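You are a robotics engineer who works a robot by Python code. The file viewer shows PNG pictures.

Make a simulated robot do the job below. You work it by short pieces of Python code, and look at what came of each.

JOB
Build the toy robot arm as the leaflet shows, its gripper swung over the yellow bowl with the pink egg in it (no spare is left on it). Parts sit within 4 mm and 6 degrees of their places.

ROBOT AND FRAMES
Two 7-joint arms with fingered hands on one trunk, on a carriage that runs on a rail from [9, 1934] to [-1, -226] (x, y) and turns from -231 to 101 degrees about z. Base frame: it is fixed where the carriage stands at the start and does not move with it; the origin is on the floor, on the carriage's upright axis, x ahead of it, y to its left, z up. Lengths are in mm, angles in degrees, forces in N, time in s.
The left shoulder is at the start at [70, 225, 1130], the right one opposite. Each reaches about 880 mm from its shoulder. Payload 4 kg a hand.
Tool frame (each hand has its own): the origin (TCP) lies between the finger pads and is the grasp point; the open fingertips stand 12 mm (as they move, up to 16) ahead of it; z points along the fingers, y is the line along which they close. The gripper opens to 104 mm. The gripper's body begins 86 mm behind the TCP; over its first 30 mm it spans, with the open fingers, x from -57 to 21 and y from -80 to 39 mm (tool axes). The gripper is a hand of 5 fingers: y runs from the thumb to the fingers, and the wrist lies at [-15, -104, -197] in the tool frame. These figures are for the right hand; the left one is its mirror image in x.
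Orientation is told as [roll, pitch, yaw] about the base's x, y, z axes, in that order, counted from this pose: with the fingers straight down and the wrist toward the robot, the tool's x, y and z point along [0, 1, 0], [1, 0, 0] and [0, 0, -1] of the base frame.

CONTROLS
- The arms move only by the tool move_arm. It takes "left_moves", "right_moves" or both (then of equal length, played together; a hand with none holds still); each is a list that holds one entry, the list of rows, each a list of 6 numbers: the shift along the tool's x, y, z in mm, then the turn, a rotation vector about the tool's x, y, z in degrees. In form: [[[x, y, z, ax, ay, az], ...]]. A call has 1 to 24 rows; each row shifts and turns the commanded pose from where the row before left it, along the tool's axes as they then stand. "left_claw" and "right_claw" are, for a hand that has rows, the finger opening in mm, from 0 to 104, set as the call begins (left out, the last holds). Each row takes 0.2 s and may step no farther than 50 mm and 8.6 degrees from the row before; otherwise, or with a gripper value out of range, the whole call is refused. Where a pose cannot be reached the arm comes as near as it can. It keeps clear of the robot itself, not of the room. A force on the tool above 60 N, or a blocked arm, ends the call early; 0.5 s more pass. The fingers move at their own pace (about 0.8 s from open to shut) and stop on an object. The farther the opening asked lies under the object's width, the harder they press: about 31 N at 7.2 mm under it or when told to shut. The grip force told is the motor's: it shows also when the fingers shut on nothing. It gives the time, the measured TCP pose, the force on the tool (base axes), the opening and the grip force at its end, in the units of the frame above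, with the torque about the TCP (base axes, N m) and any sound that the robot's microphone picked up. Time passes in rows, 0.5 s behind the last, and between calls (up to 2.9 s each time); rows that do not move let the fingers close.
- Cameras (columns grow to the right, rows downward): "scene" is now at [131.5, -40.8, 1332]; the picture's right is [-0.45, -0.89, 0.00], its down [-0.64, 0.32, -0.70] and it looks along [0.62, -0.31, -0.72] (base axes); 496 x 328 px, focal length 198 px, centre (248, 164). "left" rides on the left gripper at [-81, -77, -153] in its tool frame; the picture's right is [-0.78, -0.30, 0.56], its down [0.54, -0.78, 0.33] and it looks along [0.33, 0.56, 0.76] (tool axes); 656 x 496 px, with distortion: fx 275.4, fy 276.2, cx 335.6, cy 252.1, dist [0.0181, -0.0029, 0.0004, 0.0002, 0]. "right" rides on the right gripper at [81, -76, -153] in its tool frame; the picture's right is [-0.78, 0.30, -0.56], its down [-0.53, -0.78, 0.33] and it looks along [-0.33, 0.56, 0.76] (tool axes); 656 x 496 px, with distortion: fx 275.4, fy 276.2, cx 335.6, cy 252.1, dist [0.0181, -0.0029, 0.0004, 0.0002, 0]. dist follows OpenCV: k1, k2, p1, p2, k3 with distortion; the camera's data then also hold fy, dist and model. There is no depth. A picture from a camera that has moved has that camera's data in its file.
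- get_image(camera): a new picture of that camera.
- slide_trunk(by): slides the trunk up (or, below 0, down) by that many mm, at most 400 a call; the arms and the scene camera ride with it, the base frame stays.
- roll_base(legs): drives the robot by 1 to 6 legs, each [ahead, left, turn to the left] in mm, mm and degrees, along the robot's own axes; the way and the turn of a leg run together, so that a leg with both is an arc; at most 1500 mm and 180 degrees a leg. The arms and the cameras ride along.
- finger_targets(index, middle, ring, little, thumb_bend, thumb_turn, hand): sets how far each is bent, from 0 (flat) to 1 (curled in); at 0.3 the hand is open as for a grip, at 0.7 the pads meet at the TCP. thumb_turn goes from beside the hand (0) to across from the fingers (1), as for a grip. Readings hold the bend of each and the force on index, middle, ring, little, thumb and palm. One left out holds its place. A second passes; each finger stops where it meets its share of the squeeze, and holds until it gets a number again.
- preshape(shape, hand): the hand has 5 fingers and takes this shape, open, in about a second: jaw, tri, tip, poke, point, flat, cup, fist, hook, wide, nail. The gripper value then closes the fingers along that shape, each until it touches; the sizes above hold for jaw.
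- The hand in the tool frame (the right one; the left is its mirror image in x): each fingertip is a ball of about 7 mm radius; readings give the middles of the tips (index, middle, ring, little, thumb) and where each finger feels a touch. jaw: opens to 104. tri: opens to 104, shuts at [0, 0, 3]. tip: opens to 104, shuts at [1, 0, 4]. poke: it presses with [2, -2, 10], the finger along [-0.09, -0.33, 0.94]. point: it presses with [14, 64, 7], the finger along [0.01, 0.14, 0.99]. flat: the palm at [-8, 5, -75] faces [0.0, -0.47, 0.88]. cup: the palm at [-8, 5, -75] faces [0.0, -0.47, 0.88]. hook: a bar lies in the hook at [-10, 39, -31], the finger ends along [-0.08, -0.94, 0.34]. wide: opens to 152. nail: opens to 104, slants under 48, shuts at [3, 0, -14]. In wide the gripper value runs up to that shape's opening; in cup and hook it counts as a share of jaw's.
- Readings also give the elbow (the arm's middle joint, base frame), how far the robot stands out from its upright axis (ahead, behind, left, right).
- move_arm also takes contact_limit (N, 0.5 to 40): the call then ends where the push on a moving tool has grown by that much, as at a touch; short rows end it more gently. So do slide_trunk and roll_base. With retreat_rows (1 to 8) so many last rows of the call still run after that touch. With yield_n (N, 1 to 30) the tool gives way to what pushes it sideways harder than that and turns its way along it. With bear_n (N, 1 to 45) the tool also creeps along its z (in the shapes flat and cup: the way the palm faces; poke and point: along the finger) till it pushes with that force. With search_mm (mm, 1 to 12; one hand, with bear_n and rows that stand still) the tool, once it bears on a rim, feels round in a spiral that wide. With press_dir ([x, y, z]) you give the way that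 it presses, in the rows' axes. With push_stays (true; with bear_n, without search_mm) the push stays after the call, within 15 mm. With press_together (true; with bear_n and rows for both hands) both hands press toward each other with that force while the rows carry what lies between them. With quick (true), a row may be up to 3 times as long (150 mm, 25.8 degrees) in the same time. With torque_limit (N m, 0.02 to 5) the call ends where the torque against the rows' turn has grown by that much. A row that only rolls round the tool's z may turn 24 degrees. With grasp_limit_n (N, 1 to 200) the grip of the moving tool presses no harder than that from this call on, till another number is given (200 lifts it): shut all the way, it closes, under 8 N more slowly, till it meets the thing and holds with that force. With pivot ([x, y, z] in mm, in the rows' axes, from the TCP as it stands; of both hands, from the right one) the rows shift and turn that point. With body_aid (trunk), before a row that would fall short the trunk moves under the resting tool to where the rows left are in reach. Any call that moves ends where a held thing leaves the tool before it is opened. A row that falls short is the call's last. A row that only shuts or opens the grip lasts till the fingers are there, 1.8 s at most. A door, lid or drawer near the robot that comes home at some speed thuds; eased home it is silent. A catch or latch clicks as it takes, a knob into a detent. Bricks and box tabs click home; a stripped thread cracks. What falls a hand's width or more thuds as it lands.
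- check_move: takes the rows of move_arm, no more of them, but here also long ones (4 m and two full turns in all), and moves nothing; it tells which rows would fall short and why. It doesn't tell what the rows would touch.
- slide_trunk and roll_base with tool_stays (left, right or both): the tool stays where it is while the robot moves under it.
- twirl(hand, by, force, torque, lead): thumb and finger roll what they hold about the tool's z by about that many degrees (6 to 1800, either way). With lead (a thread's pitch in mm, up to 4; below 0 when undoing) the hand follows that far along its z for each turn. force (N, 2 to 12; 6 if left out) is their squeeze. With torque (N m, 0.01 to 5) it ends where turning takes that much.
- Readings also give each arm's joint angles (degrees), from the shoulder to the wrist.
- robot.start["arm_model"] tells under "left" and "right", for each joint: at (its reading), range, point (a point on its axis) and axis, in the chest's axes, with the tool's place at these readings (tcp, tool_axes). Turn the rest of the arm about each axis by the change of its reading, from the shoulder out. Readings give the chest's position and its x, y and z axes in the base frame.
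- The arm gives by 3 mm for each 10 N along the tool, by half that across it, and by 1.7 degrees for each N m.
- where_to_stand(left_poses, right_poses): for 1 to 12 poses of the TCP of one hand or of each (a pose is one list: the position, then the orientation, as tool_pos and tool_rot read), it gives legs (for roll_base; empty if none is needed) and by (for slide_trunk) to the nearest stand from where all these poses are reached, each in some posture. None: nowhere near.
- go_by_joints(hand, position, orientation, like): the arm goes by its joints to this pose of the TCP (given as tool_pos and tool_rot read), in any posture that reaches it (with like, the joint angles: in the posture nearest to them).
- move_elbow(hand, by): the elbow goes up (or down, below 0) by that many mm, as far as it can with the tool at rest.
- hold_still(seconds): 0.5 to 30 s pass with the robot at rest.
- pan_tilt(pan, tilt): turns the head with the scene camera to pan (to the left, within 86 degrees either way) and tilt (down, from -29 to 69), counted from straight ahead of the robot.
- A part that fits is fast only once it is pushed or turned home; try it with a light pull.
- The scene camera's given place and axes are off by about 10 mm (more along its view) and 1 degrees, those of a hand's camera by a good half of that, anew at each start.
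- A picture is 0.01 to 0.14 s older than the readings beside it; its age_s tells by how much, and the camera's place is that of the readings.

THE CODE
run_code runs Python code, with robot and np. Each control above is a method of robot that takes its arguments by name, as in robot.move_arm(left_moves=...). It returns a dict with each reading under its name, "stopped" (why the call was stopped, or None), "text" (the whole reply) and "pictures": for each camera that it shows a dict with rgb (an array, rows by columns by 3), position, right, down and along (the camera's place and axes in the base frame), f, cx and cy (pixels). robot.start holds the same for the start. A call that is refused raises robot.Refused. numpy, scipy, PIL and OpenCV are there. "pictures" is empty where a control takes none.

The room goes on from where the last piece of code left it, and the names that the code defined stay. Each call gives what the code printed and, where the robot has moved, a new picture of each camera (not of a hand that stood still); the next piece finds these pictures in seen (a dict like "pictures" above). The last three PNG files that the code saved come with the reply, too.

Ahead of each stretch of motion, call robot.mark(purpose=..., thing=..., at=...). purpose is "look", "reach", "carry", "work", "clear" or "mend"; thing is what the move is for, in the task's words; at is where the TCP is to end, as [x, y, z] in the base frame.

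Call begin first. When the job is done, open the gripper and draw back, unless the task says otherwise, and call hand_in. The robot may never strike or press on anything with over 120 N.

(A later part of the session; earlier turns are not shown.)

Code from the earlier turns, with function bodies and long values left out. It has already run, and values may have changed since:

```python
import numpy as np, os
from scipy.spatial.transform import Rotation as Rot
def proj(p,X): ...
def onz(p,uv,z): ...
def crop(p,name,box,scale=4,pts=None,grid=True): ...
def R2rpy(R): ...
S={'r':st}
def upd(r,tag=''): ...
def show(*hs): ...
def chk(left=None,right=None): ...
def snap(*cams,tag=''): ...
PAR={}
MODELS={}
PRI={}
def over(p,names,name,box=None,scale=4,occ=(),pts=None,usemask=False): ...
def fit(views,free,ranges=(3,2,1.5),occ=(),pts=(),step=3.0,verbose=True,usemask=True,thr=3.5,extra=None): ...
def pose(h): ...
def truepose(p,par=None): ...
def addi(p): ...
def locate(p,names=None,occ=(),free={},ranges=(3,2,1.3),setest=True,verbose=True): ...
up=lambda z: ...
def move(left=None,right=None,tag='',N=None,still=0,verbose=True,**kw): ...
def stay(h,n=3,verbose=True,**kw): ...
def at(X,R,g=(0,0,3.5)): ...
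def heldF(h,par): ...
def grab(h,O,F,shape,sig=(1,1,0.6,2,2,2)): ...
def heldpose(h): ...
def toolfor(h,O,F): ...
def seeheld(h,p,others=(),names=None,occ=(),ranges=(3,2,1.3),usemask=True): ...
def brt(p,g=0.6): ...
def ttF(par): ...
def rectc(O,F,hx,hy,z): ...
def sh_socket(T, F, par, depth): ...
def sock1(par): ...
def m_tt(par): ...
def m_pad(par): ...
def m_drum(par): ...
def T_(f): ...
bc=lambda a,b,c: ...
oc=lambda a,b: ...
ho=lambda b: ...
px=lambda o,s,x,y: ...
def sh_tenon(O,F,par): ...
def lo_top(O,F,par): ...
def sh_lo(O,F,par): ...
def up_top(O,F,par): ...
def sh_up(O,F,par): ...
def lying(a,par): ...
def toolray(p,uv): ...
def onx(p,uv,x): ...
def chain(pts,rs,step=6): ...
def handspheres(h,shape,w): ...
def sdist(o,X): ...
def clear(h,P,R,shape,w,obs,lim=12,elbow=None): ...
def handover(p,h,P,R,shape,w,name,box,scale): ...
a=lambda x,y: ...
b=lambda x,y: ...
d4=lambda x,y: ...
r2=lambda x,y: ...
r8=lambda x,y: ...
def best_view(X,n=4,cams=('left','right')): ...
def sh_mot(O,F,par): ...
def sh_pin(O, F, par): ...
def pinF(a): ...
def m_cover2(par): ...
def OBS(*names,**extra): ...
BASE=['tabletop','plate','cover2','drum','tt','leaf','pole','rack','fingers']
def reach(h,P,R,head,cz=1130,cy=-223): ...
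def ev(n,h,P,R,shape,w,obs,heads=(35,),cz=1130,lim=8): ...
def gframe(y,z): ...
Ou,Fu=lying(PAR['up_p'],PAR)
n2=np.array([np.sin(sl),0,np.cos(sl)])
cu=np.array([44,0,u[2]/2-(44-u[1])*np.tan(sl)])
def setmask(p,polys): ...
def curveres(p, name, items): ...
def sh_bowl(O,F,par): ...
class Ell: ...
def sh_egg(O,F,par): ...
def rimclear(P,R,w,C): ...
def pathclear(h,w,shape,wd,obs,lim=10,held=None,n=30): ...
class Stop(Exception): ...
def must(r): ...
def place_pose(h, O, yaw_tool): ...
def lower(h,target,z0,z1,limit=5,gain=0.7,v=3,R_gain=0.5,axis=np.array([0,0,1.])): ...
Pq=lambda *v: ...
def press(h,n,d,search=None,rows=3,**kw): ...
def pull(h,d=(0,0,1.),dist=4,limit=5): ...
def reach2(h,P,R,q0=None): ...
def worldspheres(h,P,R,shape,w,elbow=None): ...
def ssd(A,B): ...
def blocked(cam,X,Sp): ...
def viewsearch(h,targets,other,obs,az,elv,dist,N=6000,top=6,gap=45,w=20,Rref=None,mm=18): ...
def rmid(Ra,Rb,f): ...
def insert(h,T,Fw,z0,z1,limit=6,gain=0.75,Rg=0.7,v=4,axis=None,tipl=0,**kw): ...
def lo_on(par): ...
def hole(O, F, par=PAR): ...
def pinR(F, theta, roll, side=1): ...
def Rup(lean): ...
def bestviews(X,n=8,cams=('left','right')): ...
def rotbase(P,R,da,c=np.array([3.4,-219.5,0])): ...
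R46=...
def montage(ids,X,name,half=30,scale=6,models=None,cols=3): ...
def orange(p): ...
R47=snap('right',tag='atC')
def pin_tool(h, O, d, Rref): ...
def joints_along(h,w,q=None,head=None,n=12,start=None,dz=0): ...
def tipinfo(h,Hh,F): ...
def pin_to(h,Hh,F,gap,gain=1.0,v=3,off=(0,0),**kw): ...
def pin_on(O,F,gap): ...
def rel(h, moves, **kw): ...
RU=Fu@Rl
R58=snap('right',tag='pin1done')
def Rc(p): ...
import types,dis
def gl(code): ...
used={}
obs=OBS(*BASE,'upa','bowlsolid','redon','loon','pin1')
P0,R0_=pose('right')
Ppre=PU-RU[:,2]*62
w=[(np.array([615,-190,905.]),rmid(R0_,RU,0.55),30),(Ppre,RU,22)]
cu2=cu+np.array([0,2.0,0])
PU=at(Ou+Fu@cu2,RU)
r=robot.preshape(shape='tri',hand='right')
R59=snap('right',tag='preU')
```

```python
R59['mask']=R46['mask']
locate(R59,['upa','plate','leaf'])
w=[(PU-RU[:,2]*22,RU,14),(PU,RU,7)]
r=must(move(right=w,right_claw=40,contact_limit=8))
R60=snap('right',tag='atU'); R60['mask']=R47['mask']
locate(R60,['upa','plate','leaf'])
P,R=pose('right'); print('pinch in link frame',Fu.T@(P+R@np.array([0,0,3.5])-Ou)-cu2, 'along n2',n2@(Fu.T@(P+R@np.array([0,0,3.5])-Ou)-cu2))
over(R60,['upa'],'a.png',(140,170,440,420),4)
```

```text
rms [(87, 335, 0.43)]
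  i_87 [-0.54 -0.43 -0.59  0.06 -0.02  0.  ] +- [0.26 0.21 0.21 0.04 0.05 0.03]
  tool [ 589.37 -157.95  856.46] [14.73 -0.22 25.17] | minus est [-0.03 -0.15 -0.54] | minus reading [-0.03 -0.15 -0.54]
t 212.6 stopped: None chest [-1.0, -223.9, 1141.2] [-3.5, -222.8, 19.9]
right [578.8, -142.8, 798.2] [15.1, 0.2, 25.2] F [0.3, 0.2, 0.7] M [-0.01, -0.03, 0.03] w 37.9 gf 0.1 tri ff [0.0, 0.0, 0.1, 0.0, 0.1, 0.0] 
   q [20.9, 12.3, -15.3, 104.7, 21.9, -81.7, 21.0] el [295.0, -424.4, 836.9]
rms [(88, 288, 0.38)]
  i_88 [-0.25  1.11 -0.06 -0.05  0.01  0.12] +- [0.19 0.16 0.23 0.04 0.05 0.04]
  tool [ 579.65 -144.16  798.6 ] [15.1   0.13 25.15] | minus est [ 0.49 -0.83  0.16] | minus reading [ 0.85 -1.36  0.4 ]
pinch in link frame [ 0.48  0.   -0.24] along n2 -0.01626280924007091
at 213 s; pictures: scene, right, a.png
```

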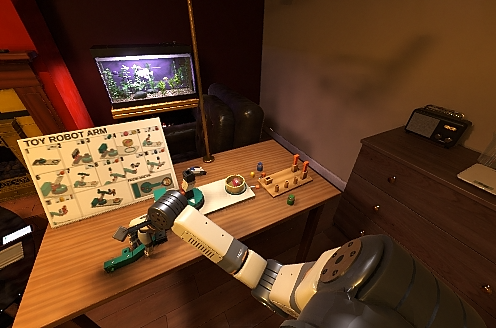

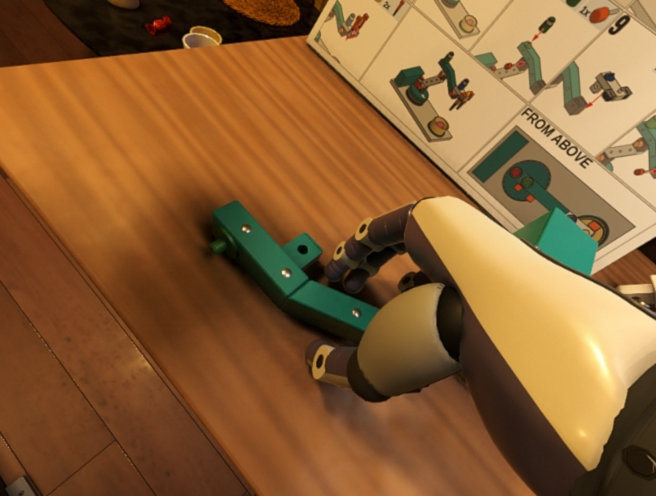

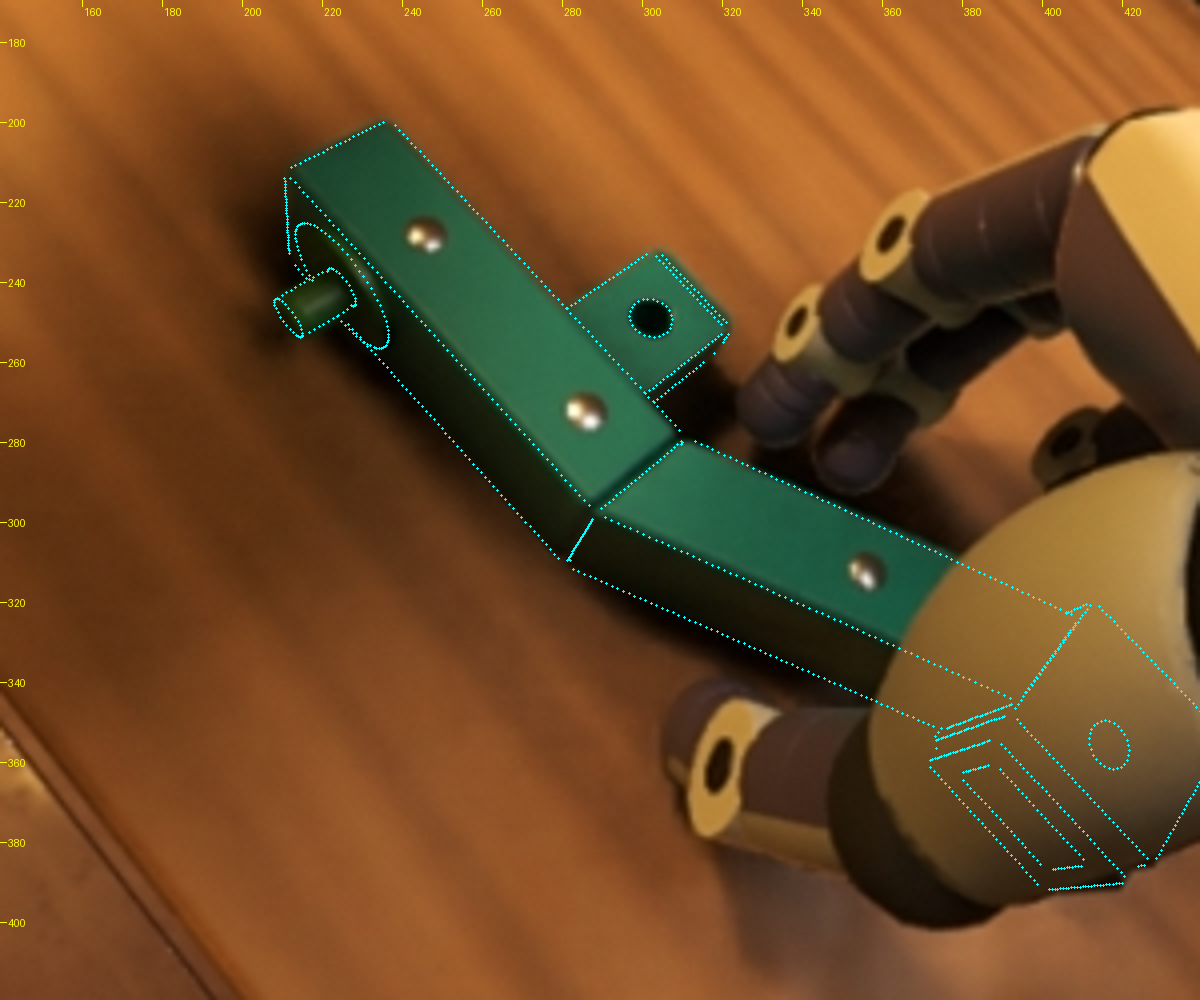

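```python
r=stay('right',3,right_claw=0,grasp_limit_n=24)
grab('right',Ou.copy(),Fu.copy(),sh_up,sig=(1.5,1.5,1.5,2,2,2))
R61=snap('right',tag='gripU')
handU=[(312,335),(320,320),(335,322),(360,325),(375,305),(345,298),(325,292),(322,280),(345,250),(372,225),(410,195),(656,190),(656,496),(530,496),(455,375),(380,395),(345,372),(315,360)]
setmask(R61,[handU]); addi(R61)
fit([(R61,['held_right'])],{'held_right':None},ranges=(3,2,1.3))
over(R61,['held_right'],'a.png',(140,170,440,420),4,usemask=True)
O2,F2=lo_on(PAR); T2=lo_top(O2,F2,PAR)+up(1.25); print(T2)
P0,R0_=pose('right'); Pt,Rt=toolfor('right',T2+up(36),F2)
print(Pt,R2rpy(Rt),np.degrees(Rot.from_matrix(Rt@R0_.T).magnitude()))
w=[(P0+up(45),R0_,16),(np.array([585,-175,930.]),rmid(R0_,Rt,0.25),36),(np.array([595,-260,1030.]),rmid(R0_,Rt,0.75),36),(Pt+up(22),Rt,28),(Pt,Rt,11)]
obs=OBS(*BASE,'bowlsolid','redon','loon','pin1')
pathclear('right',w,'tri',18,obs,22,held=True,n=60)
joints_along('right',w,n=12); c=chk(right=w)
```

```text
t 214.4 stopped: None chest [-0.9, -223.8, 1141.2] [-3.5, -222.8, 19.9]
right [579.0, -142.6, 798.5] [15.1, 0.2, 25.2] F [0.1, 0.6, 0.5] M [0.04, -0.03, 0.05] w 8.4 gf 24.4 tri ff [12.9, 10.8, 0.0, 0.0, 23.7, 0.0] 
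   q [20.9, 12.3, -15.3, 104.8, 22.0, -81.6, 21.0] el [295.0, -424.4, 836.9]
   tips [[8.4, 9.8, 5.5], [-9.8, 11.7, 4.6], [-0.9, -16.5, 3.2]]
rms [(89, 125, 0.44)]
  held_right [-1.    0.34  1.3   1.39 -0.19  0.12] +- [0.1  0.11 0.31 0.53 0.28 0.19]
[ 658.71 -328.02  970.08]
[ 616.16 -344.03 1004.64] [102.62  65.05   8.94] 113.15558903646429
path: [(1.4, ('held', 'tabletop'), 0), (9.5, ('middle', 'tabletop'), 0), (11.0, ('little', 'cover2'), 0), (11.2, ('held', 'loon'), 59), (11.3, ('held', 'plate'), 0), (12.0, ('thumb', 'tabletop'), 0), (14.2, ('index', 'tabletop'), 0), (17.0, ('palm', 'cover2'), 0), (18.2, ('index', 'loon'), 59), (19.0, ('palm', 'loon'), 29), (19.3, ('held', 'cover2'), 7), (19.6, ('little', 'loon'), 28)]
[ 580. -144.  817.] [ 23.  13. -16. 106.  23. -84.  23.] [ 304. -430.  843.] 429
[ 580. -147.  847.] [ 26.  14. -15. 108.  24. -89.  24.] [ 319. -428.  851.] 420
[ 582. -159.  885.] [ 28.  13.  -9. 109.  30. -96.  32.] [ 331. -418.  858.] 417
[ 585. -176.  925.] [  31.   12.   -2.  109.   36. -103.   41.] [ 344. -413.  868.] 416
[ 587. -194.  952.] [  33.   12.    5.  109.   41. -108.   51.] [ 350. -410.  872.] 418
[ 590. -214.  976.] [  34.   11.   11.  109.   45. -111.   61.] [ 354. -409.  875.] 418
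[ 592. -235. 1000.] [  34.   13.   16.  109.   52. -113.   73.] [ 358. -420.  879.] 418
[ 596. -258. 1019.] [  34.   14.   21.  109.   57. -114.   85.] [ 358. -431.  879.] 417
[ 603. -292. 1028.] [  32.   17.   26.  108.   63. -113.   96.] [ 352. -449.  876.] 421
[ 612. -327. 1026.] [  30.   17.   33.  106.   66. -113.  104.] [ 342. -453.  869.] 428
[ 616. -344. 1015.] [  29.   16.   36.  105.   66. -113.  104.] [ 336. -454.  865.] 434
[ 616. -344. 1005.] [  27.   16.   36.  105.   66. -112.  103.] [ 330. -454.  861.] 435
check (22 rows): every row is in reach
right fingertips at the last pose, as now bent (base frame): [[630.0, -338.0, 999.0], [614.0, -337.0, 989.0], [589.0, -402.0, 994.0], [579.0, -407.0, 989.0], [610.0, -341.0, 1018.0]]
at 214 s; pictures: scene, right, a.png
```

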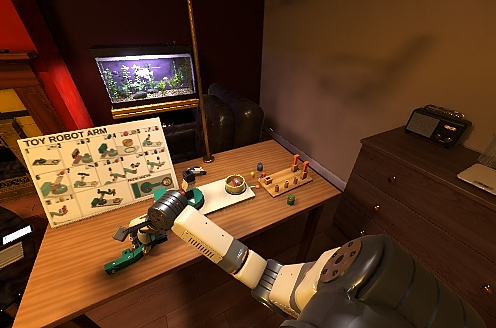

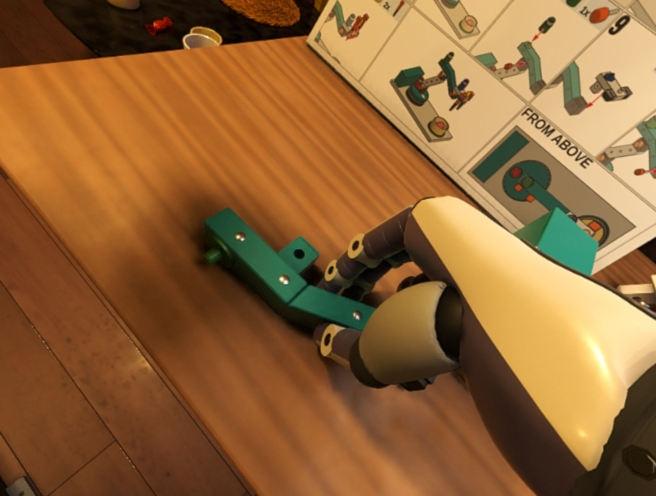

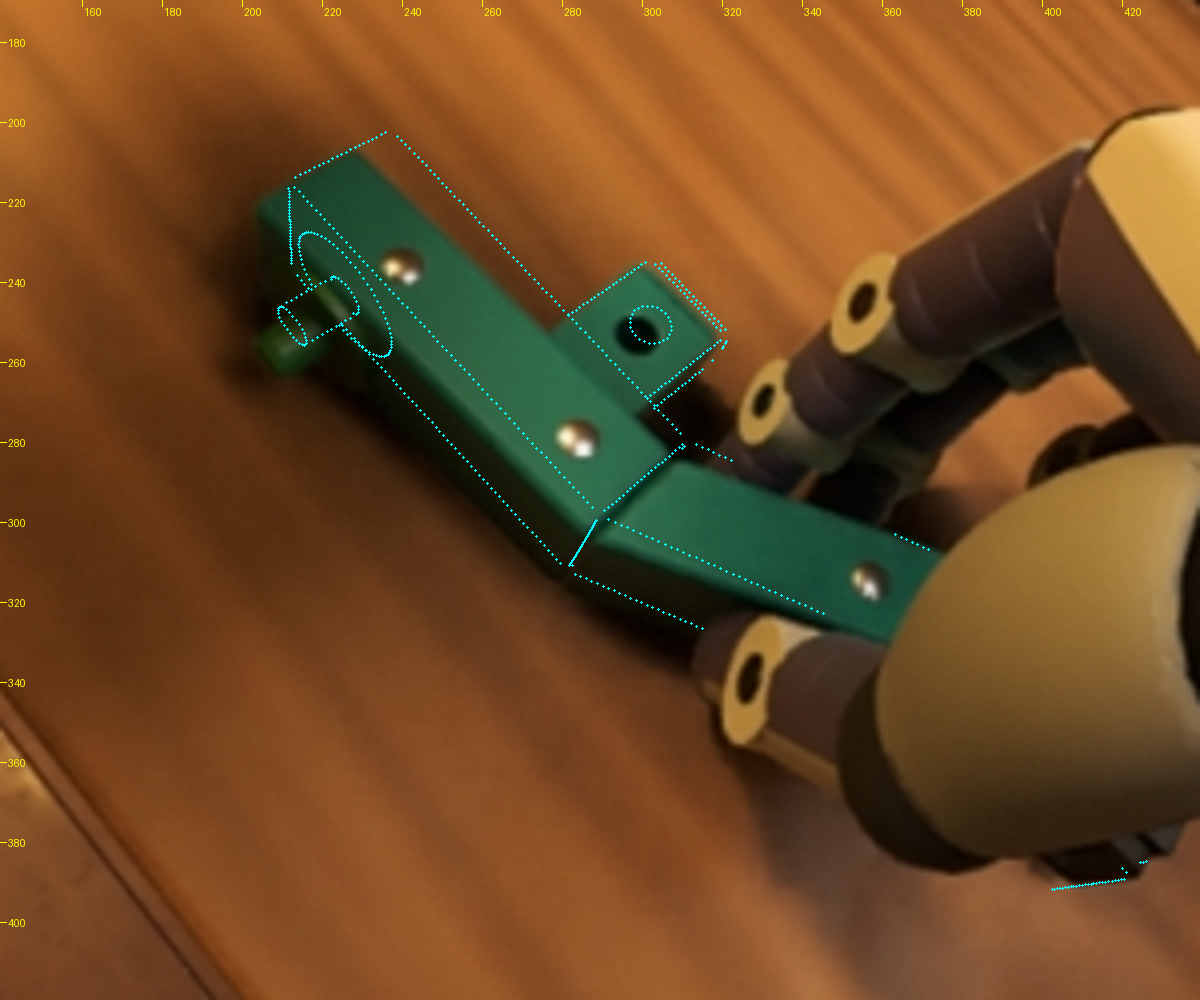

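```python
from scipy.optimize import least_squares
def heldinit(h,p,X,uv):
    def f_(x):
        par=dict(PAR); par['held_'+h]=x; t,Rr=heldF(h,par); P,R=truepose(p)
        return np.concatenate([(np.array(proj(p,P+R@(t+Rr@np.array(a)))).ravel()[:2]-b) for a,b in zip(X,uv)]+[x/np.array([3,3,2,5,5,5.])*0.5])
    s_=least_squares(f_,PAR['held_'+h]); PAR['held_'+h]=s_.x; print(s_.x,np.round(s_.fun[:-6],1))
o_=(140,170)
a60=[px(o_,4,*v) for v in ((426,235),(586,412),(866,572),(651,317))]
a61=[px(o_,4,*v) for v in ((402,266),(578,439),(870,581),(636,335))]
rivU=[Fu.T@(onz(R60,uv,Ou[2]+y)-Ou) for uv,y in zip(a60,(14,14,14,5.6))]; print(np.round(rivU,1))
PAR['i_%d'%R61['id']]=PAR['i_%d'%R60['id']].copy()
heldinit('right',R61,rivU,a61)
PRI['held_right']=(PAR['held_right'].copy(),np.array([1.5,1.5,1.5,2,2,2.]))
fit([(R61,['held_right'])],{'held_right':None},ranges=(2.5,1.8,1.3))
over(R61,['held_right'],'a.png',(140,170,440,420),4,usemask=True)
print(heldpose('right'))
```

```text
[[-30.7  14.   12.5]
 [  8.7  14.   12.6]
 [ 57.7  14.   -4.7]
 [  0.3   5.6 -12.4]]
[-0.67 -2.29 -0.47  1.3   0.12 -3.7 ] [ 0.   0.1  0.1 -0.1 -0.1  0.1 -0.1 -0.1]
rms [(89, 212, 0.34)]
  held_right [-0.21 -2.93 -2.96  1.53 -1.02 -3.67] +- [0.08 0.09 0.27 0.25 0.19 0.09]
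(array([ 572.27, -101.26,  795.14]), array([[ 0.07,  0.  , -1.  ],
       [-1.  ,  0.02, -0.07],
       [ 0.02,  1.  ,  0.  ]]))
at 214 s; pictures: a.png
```

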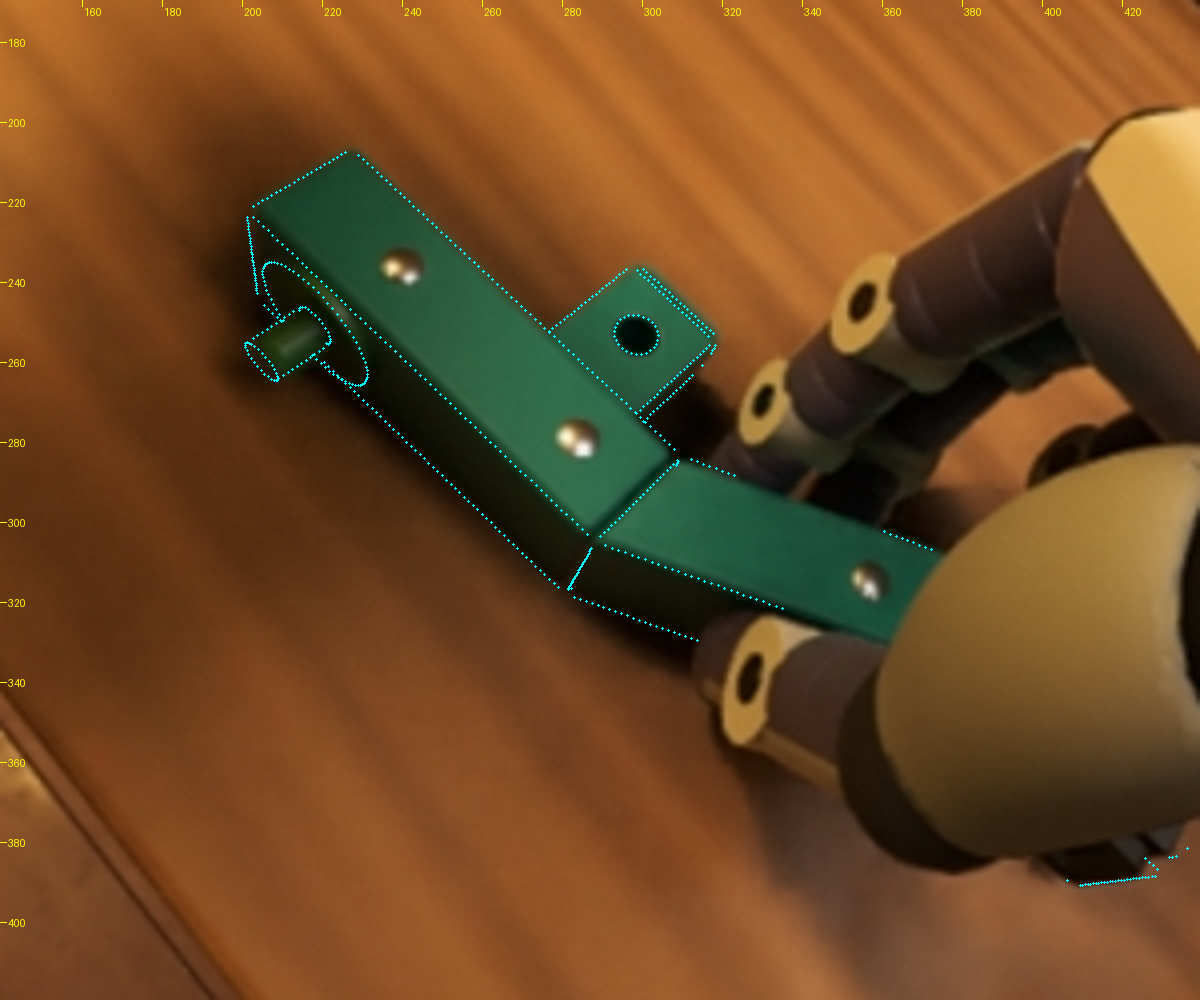

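```python
keep=PAR['held_right'].copy(); keepP=PRI['held_right']
q_=dict(R60); q_['mask']=R61['mask']
PAR['held_right']=np.zeros(6); PRI['held_right']=(np.zeros(6),np.array([1.5,1.5,1.5,2,2,2.]))
fit([(q_,['held_right'])],{'held_right':None},ranges=(2.5,1.8,1.3))
biasU=PAR['held_right'].copy()
PAR['held_right']=keep-0.7*biasU; PRI['held_right']=(PAR['held_right'].copy(),np.array([1.,1,1,1.5,1.5,1.5]))
print(PAR['held_right'],heldpose('right')[0])
P0,R0_=pose('right'); Pt,Rt=toolfor('right',T2+up(36),F2)
w=[(P0+up(45),R0_,16),(np.array([585,-175,930.]),rmid(R0_,Rt,0.25),36),(np.array([595,-260,1030.]),rmid(R0_,Rt,0.75),36),(Pt+up(22),Rt,28),(Pt,Rt,11)]
pathclear('right',w,'tri',18,obs,22,held=True,n=60); c=chk(right=w)
ev('final','right',*toolfor('right',T2,F2),'tri',18,obs,heads=(20,),cz=1140,lim=14)
```

```text
rms [(88, 218, 0.36)]
  held_right [ 0.49 -0.71 -2.53  1.22 -0.59  0.21] +- [0.08 0.1  0.28 0.23 0.2  0.1 ]
[-0.55 -2.43 -1.18  0.68 -0.61 -3.82] [ 572.75 -100.89  793.87]
path: [(4.3, ('held', 'tabletop'), 0), (8.9, ('held', 'plate'), 0), (9.5, ('middle', 'tabletop'), 0), (11.1, ('little', 'cover2'), 0), (11.2, ('held', 'loon'), 59), (12.1, ('thumb', 'tabletop'), 0), (14.2, ('index', 'tabletop'), 0), (14.5, ('index', 'loon'), 59), (17.1, ('palm', 'cover2'), 0), (17.4, ('held', 'cover2'), 7), (18.6, ('palm', 'loon'), 29), (19.2, ('little', 'loon'), 28)]
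check (23 rows): every row is in reach
right fingertips at the last pose, as now bent (base frame): [[631.0, -335.0, 996.0], [614.0, -334.0, 987.0], [590.0, -399.0, 993.0], [579.0, -404.0, 988.0], [612.0, -338.0, 1017.0]]
final:  [h20 m42 L447 [4, 73, -7, 102, 122, -48, 97]] [(7.0, 'index', 'loon')]
at 214 s; pictures: scene
```

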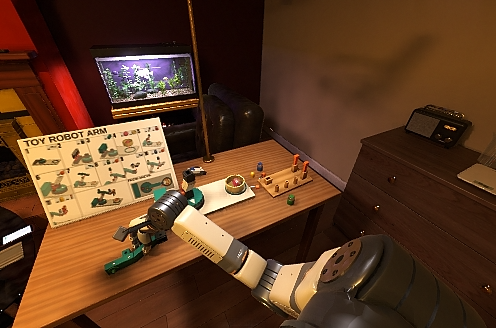

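```python
robot.mark(purpose='carry',thing='teal upper link',at=[float(x) for x in toolfor('right',T2,F2)[0]])
r=must(move(right=w))
R62=snap('right',tag='overS2'); R62['mask']=R61['mask']; S62=snap('scene')
over(R62,['held_right','loon','tt','cover2','plate','leaf','redon','pin1'],'a.png',(0,0,656,496),1.8,occ=['held_right'],usemask=True)
crop(S62,'b.png',(140,130,240,230),10)
```

```text
t 219.5 stopped: None chest [-1.8, -222.1, 1140.3] [-3.5, -222.8, 19.9]
right [618.4, -340.9, 1003.2] [107.0, 68.1, 13.4] F [0.3, -0.9, 0.5] M [0.04, -0.07, 0.02] w 8.2 gf 23.9 tri ff [13.9, 9.2, 0.0, 0.1, 23.1, 0.0] 
   q [18.6, 31.5, 24.1, 102.8, 82.3, -95.5, 110.6] el [305.1, -545.6, 875.8]
at 220 s; pictures: scene, right, a.png, b.png
```

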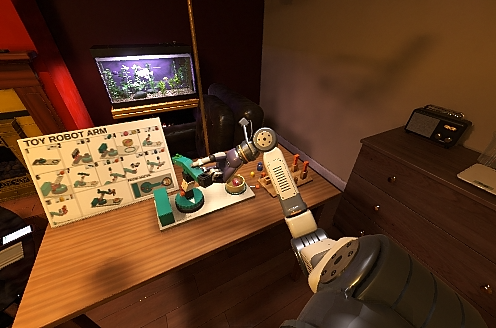

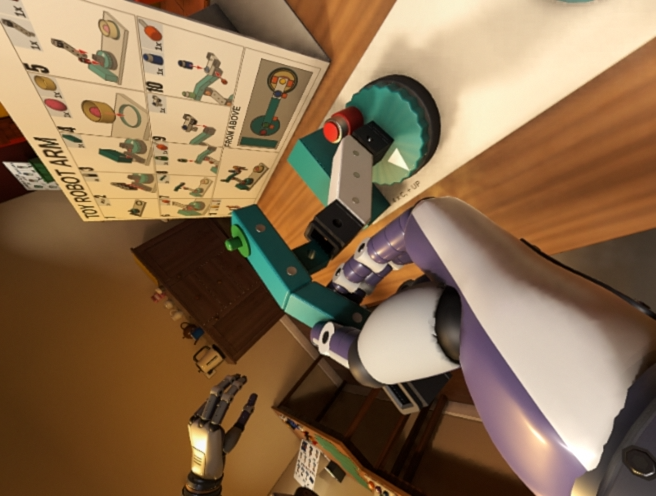

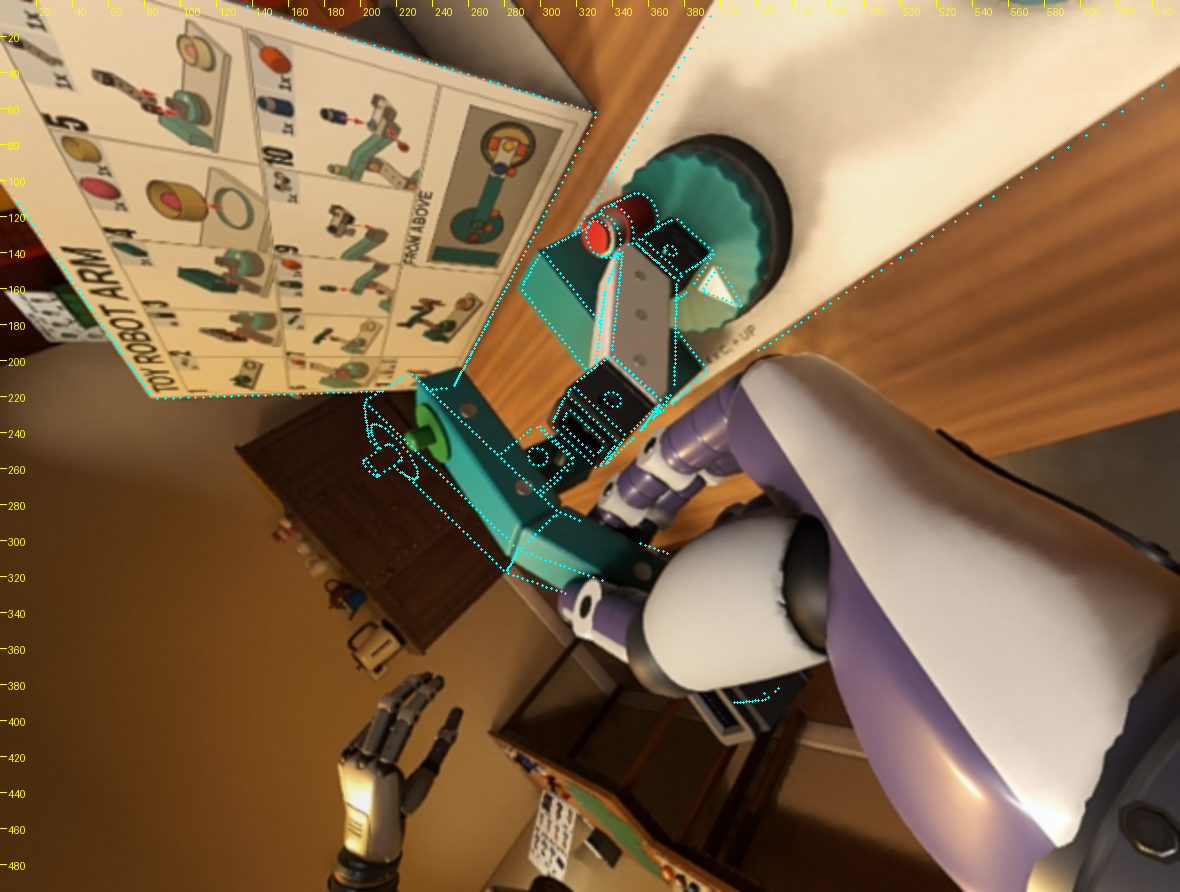

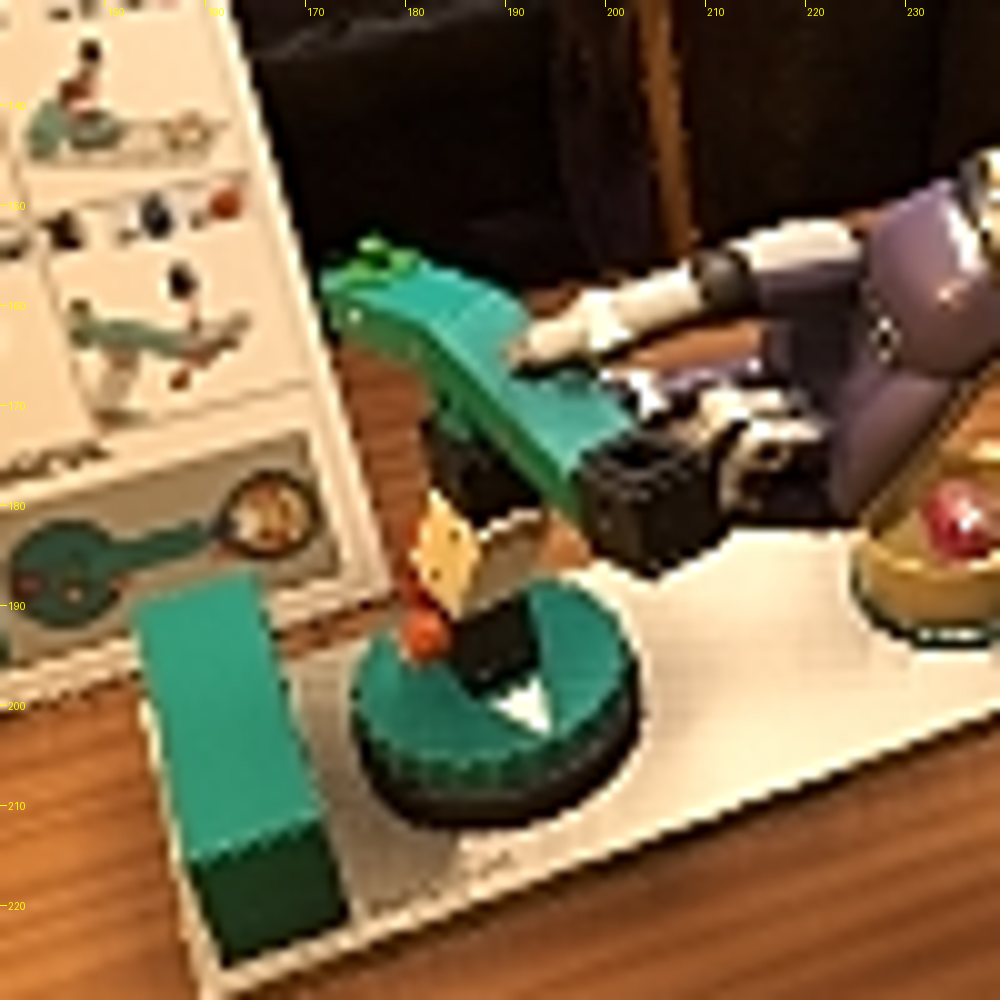

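```python
crop(brt(R62,0.7),'a.png',(210,190,390,350),7)
crop(brt(R62,0.7),'b.png',(370,360,470,430),8)
print(S['r']['right_touch'])
```

```text
[[4.8, 8.4, 4.8], [-9.3, 5.6, 3.2], None, None, [-0.8, -11.2, 3.4]]
at 220 s; pictures: a.png, b.png
```

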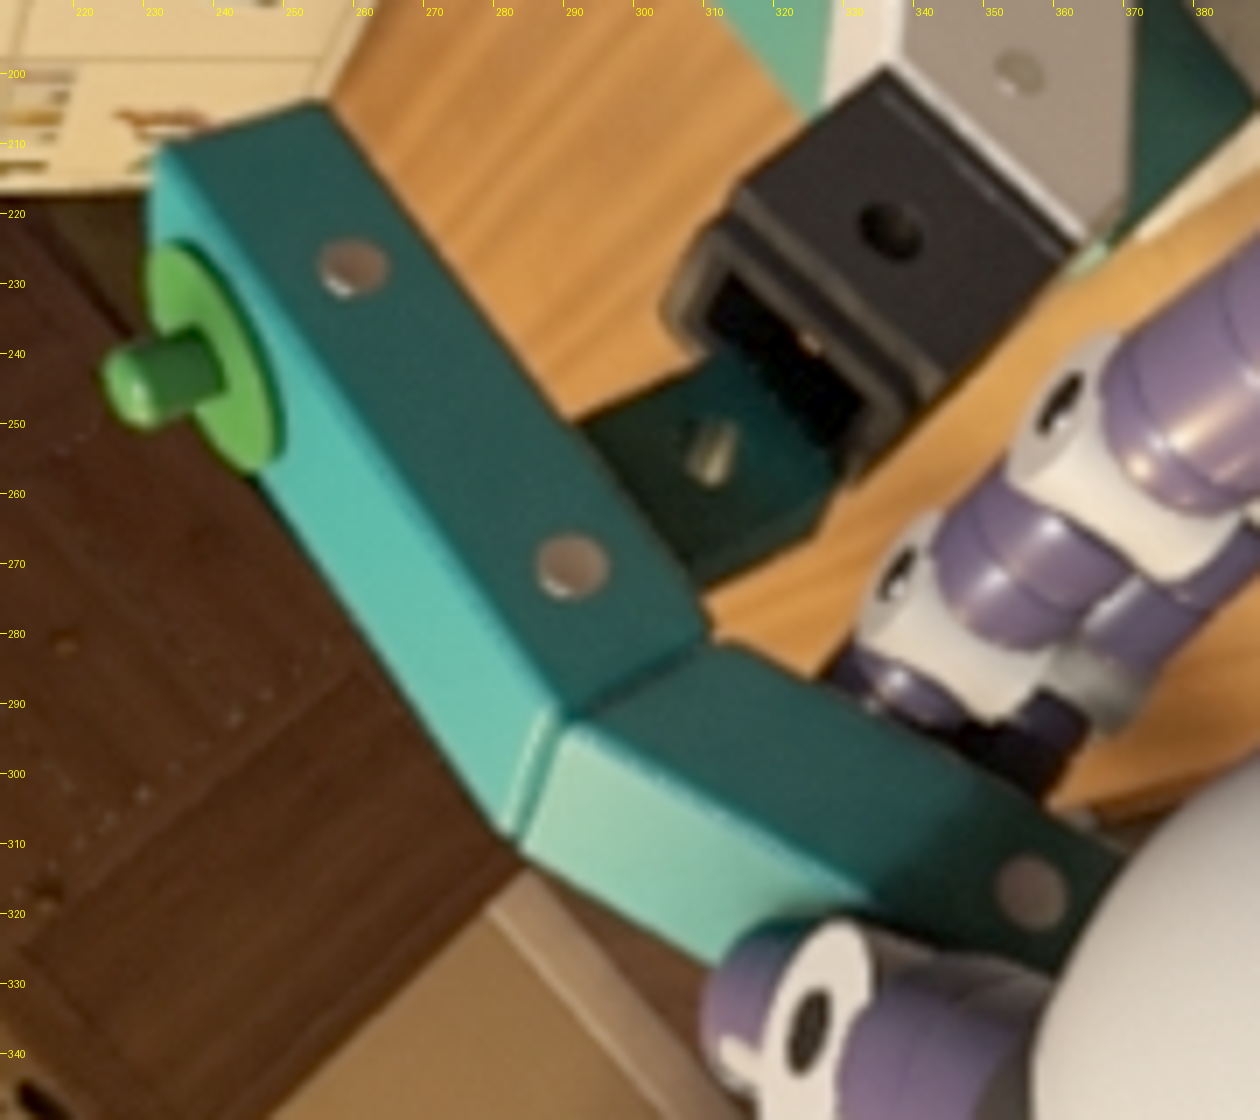

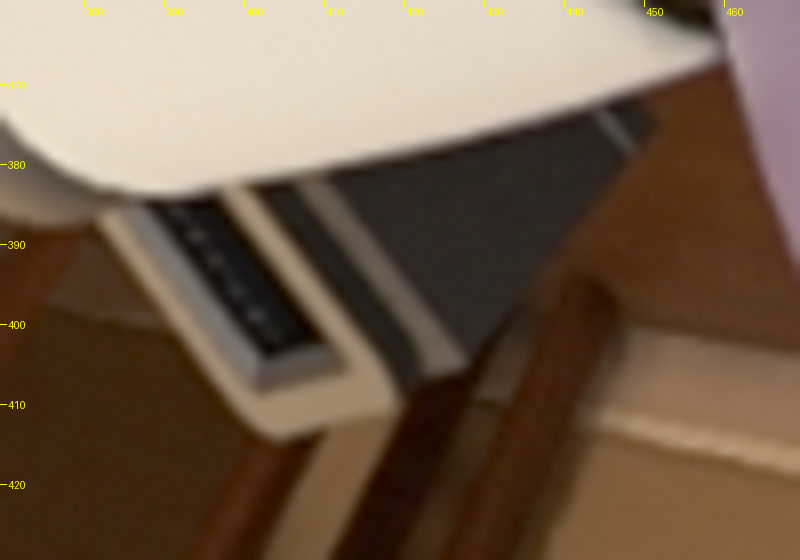

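```python
setmask(R62,[[(308,335),(314,322),(328,319),(335,324),(360,328),(372,308),(358,304),(325,287),(332,275),(340,258),(355,240),(372,225),(410,195),(656,190),(656,496),(530,496),(458,366),(390,386),(370,386),(345,368),(315,350)]])
locate(R62,['plate','leaf','cover2','drum','tt','loon','redon'])
o_=(210,190)
a62=[px(o_,7,*v) for v in ((353,266),(573,566),(1032,893),(712,455),(124,385))]+[px((370,360),8,466,366)]
X62=list(rivU)+[np.array([-35.85,0,19.19+10.6]),np.array([100.2+14.7,13.7,-8.2])]
def heldinit(h,p,X,uv,sig=(3,3,3,20,20,20)):
    def f_(x):
        par=dict(PAR); par['held_'+h]=x; t,Rr=heldF(h,par); P,R=truepose(p)
        return np.concatenate([(np.array(proj(p,P+R@(t+Rr@np.array(a)))).ravel()[:2]-b) for a,b in zip(X,uv)]+[x/np.array(sig)*0.5])
    s_=least_squares(f_,PAR['held_'+h]); PAR['held_'+h]=s_.x; print(s_.x,np.round(s_.fun[:-6],1))
heldinit('right',R62,X62,a62)
PRI['held_right']=(PAR['held_right'].copy(),np.array([2,2,2,3,3,3.]))
fit([(R62,['held_right'])],{'held_right':None},ranges=(2.5,1.8,1.3))
def relto(h,T,Fw,tipl=26):
    O,F=heldpose(h); print('root',Fw.T@(O-T),'tip',Fw.T@(O-F[:,2]*tipl-T),'rot',np.degrees(Rot.from_matrix(Fw.T@F).as_rotvec()))
relto('right',T2,F2)
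over(brt(R62,0.7),['held_right','loon'],'a.png',(210,170,470,430),5,usemask=True,occ=['held_right'])
S62['other']={'right':pose('right')}
addi(S62); fit([(S62,['plate','leaf','cover2','drum','tt','bowlon'])],{'i_%d'%S62['id']:None},occ=['held_right'])
over(S62,['held_right','loon','cover2','tt'],'b.png',(165,145,225,205),16,occ=['held_right'])
```

```text
rms [(90, 675, 0.45)]
  i_90 [ 1.72  0.77 -0.46  0.01  0.1   0.08] +- [0.13 0.16 0.15 0.03 0.02 0.02]
  tool [ 617.98 -342.13 1003.82] [106.64  68.13  13.09] | minus est [ 0.5  -1.    1.32] | minus reading [-0.42 -1.23  0.62]
[ 2.31 -8.56 -5.55  5.83 -5.78 13.3 ] [-1.3 -0.3 -1.8 -0.2  0.2  2.8 -0.7  0.9  2.8 -1.6  0.8 -1.5]
rms [(90, 124, 0.4)]
  held_right [ 1.42 -8.5  -5.18  6.49 -3.52 12.14] +- [0.11 0.12 0.23 0.35 0.23 0.15]
root [ 1.71 -0.18 34.12] tip [ 7.86 -3.29  9.04] rot [ -7.75 -13.28   6.76]
rms [(91, 322, 0.36)]
  i_91 [ 0.66 -0.15  0.11  0.07  0.09 -0.27] +- [0.41 0.44 0.41 0.04 0.03 0.04]
at 220 s; pictures: a.png, b.png
```

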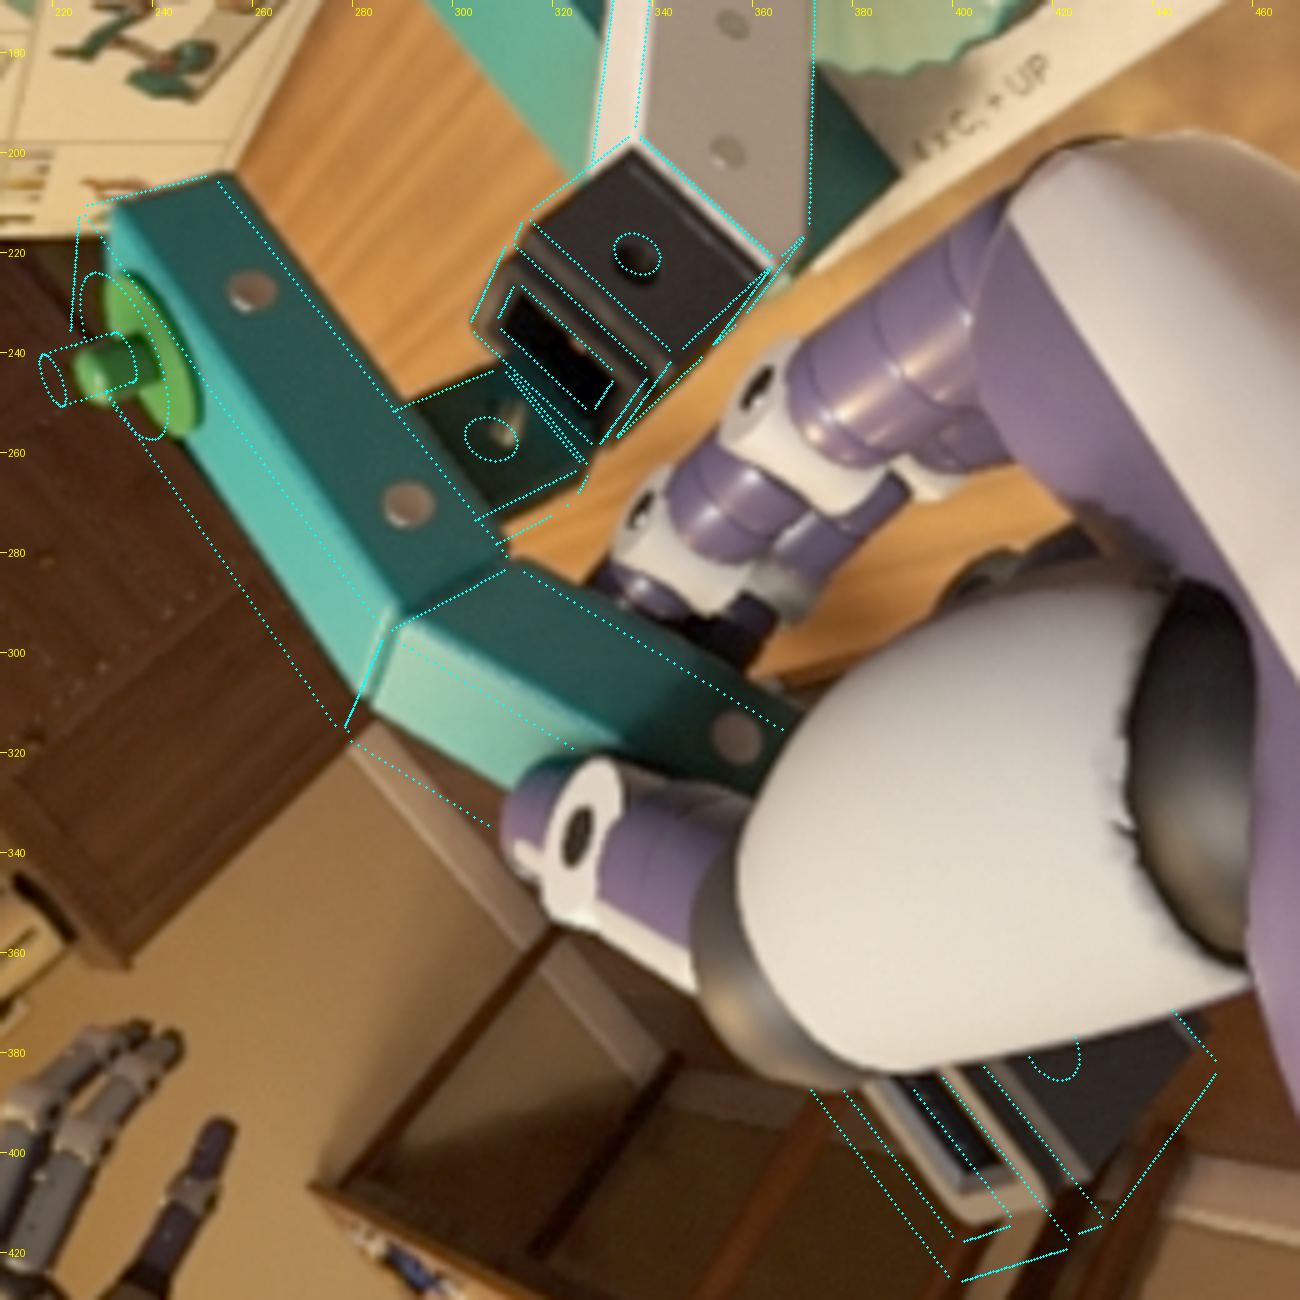

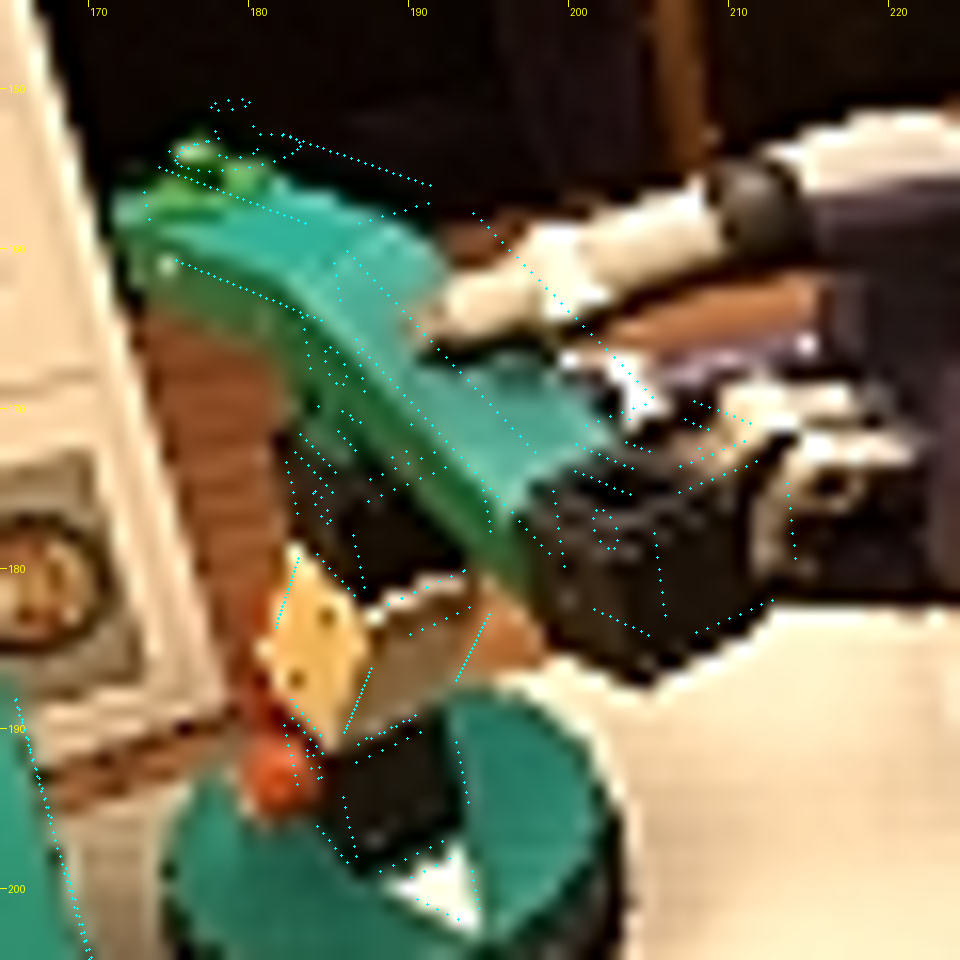

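```python
o2_=(370,360)
X62=list(rivU[:3])+[np.array(v,float) for v in ([-35.85,0,29.8],[114.9,13.7,-8.2],[-51.1,13.2,19.2],[-51.1,13.2,0],[20.7,13.2,19.2],[20.7,-13.2,19.2],[20.7,13.2,0],[114.1,-12.2,-4.2],[114.1,12.2,-4.2])]
a62=[px(o_,7,*v) for v in ((353,266),(573,566),(1032,893),(124,385))]+[px(o2_,8,466,366)]+[px(o_,7,*v) for v in ((162,150),(322,97),(560,712),(512,845),(712,640))]+[px(o2_,8,270,445),px(o2_,8,402,408)]
heldinit('right',R62,X62,a62,sig=(30,30,30,60,60,60))
relto('right',T2,F2)
PRI['held_right']=(PAR['held_right'].copy(),np.array([2,2,2,3,3,3.]))
fit([(R62,['held_right'])],{'held_right':None},ranges=(2.5,1.8,1.3))
relto('right',T2,F2)
over(brt(R62,0.7),['held_right','loon'],'a.png',(210,170,470,430),5,usemask=True,occ=['held_right'])
over(S62,['held_right','loon','cover2','tt'],'b.png',(165,145,225,205),16,occ=['held_right'])
```

```text
[ 2.84 -9.09 -6.15  3.46 -6.67 12.  ] [-3.5  0.2 -3.5  0.9 -0.5  3.6  1.4 -0.6  0.6 -0.5 -0.   0.1  2.4  0.3 -0.3  0.   0.9  0.1  3.3 -2.9 -2.5  0.5  1.8 -1.6]
root [ 1.25  0.03 34.31] tip [ 7.6  -1.19  9.12] rot [ -3.78 -13.92   8.49]
rms [(90, 107, 0.4)]
  held_right [ 2.36 -8.95 -5.99  2.28 -6.46 10.62] +- [0.12 0.14 0.29 0.38 0.28 0.16]
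root [ 1.33  0.46 34.64] tip [ 7.2  -0.27  9.32] rot [ -2.49 -12.91   7.7 ]
at 220 s; pictures: a.png, b.png
```

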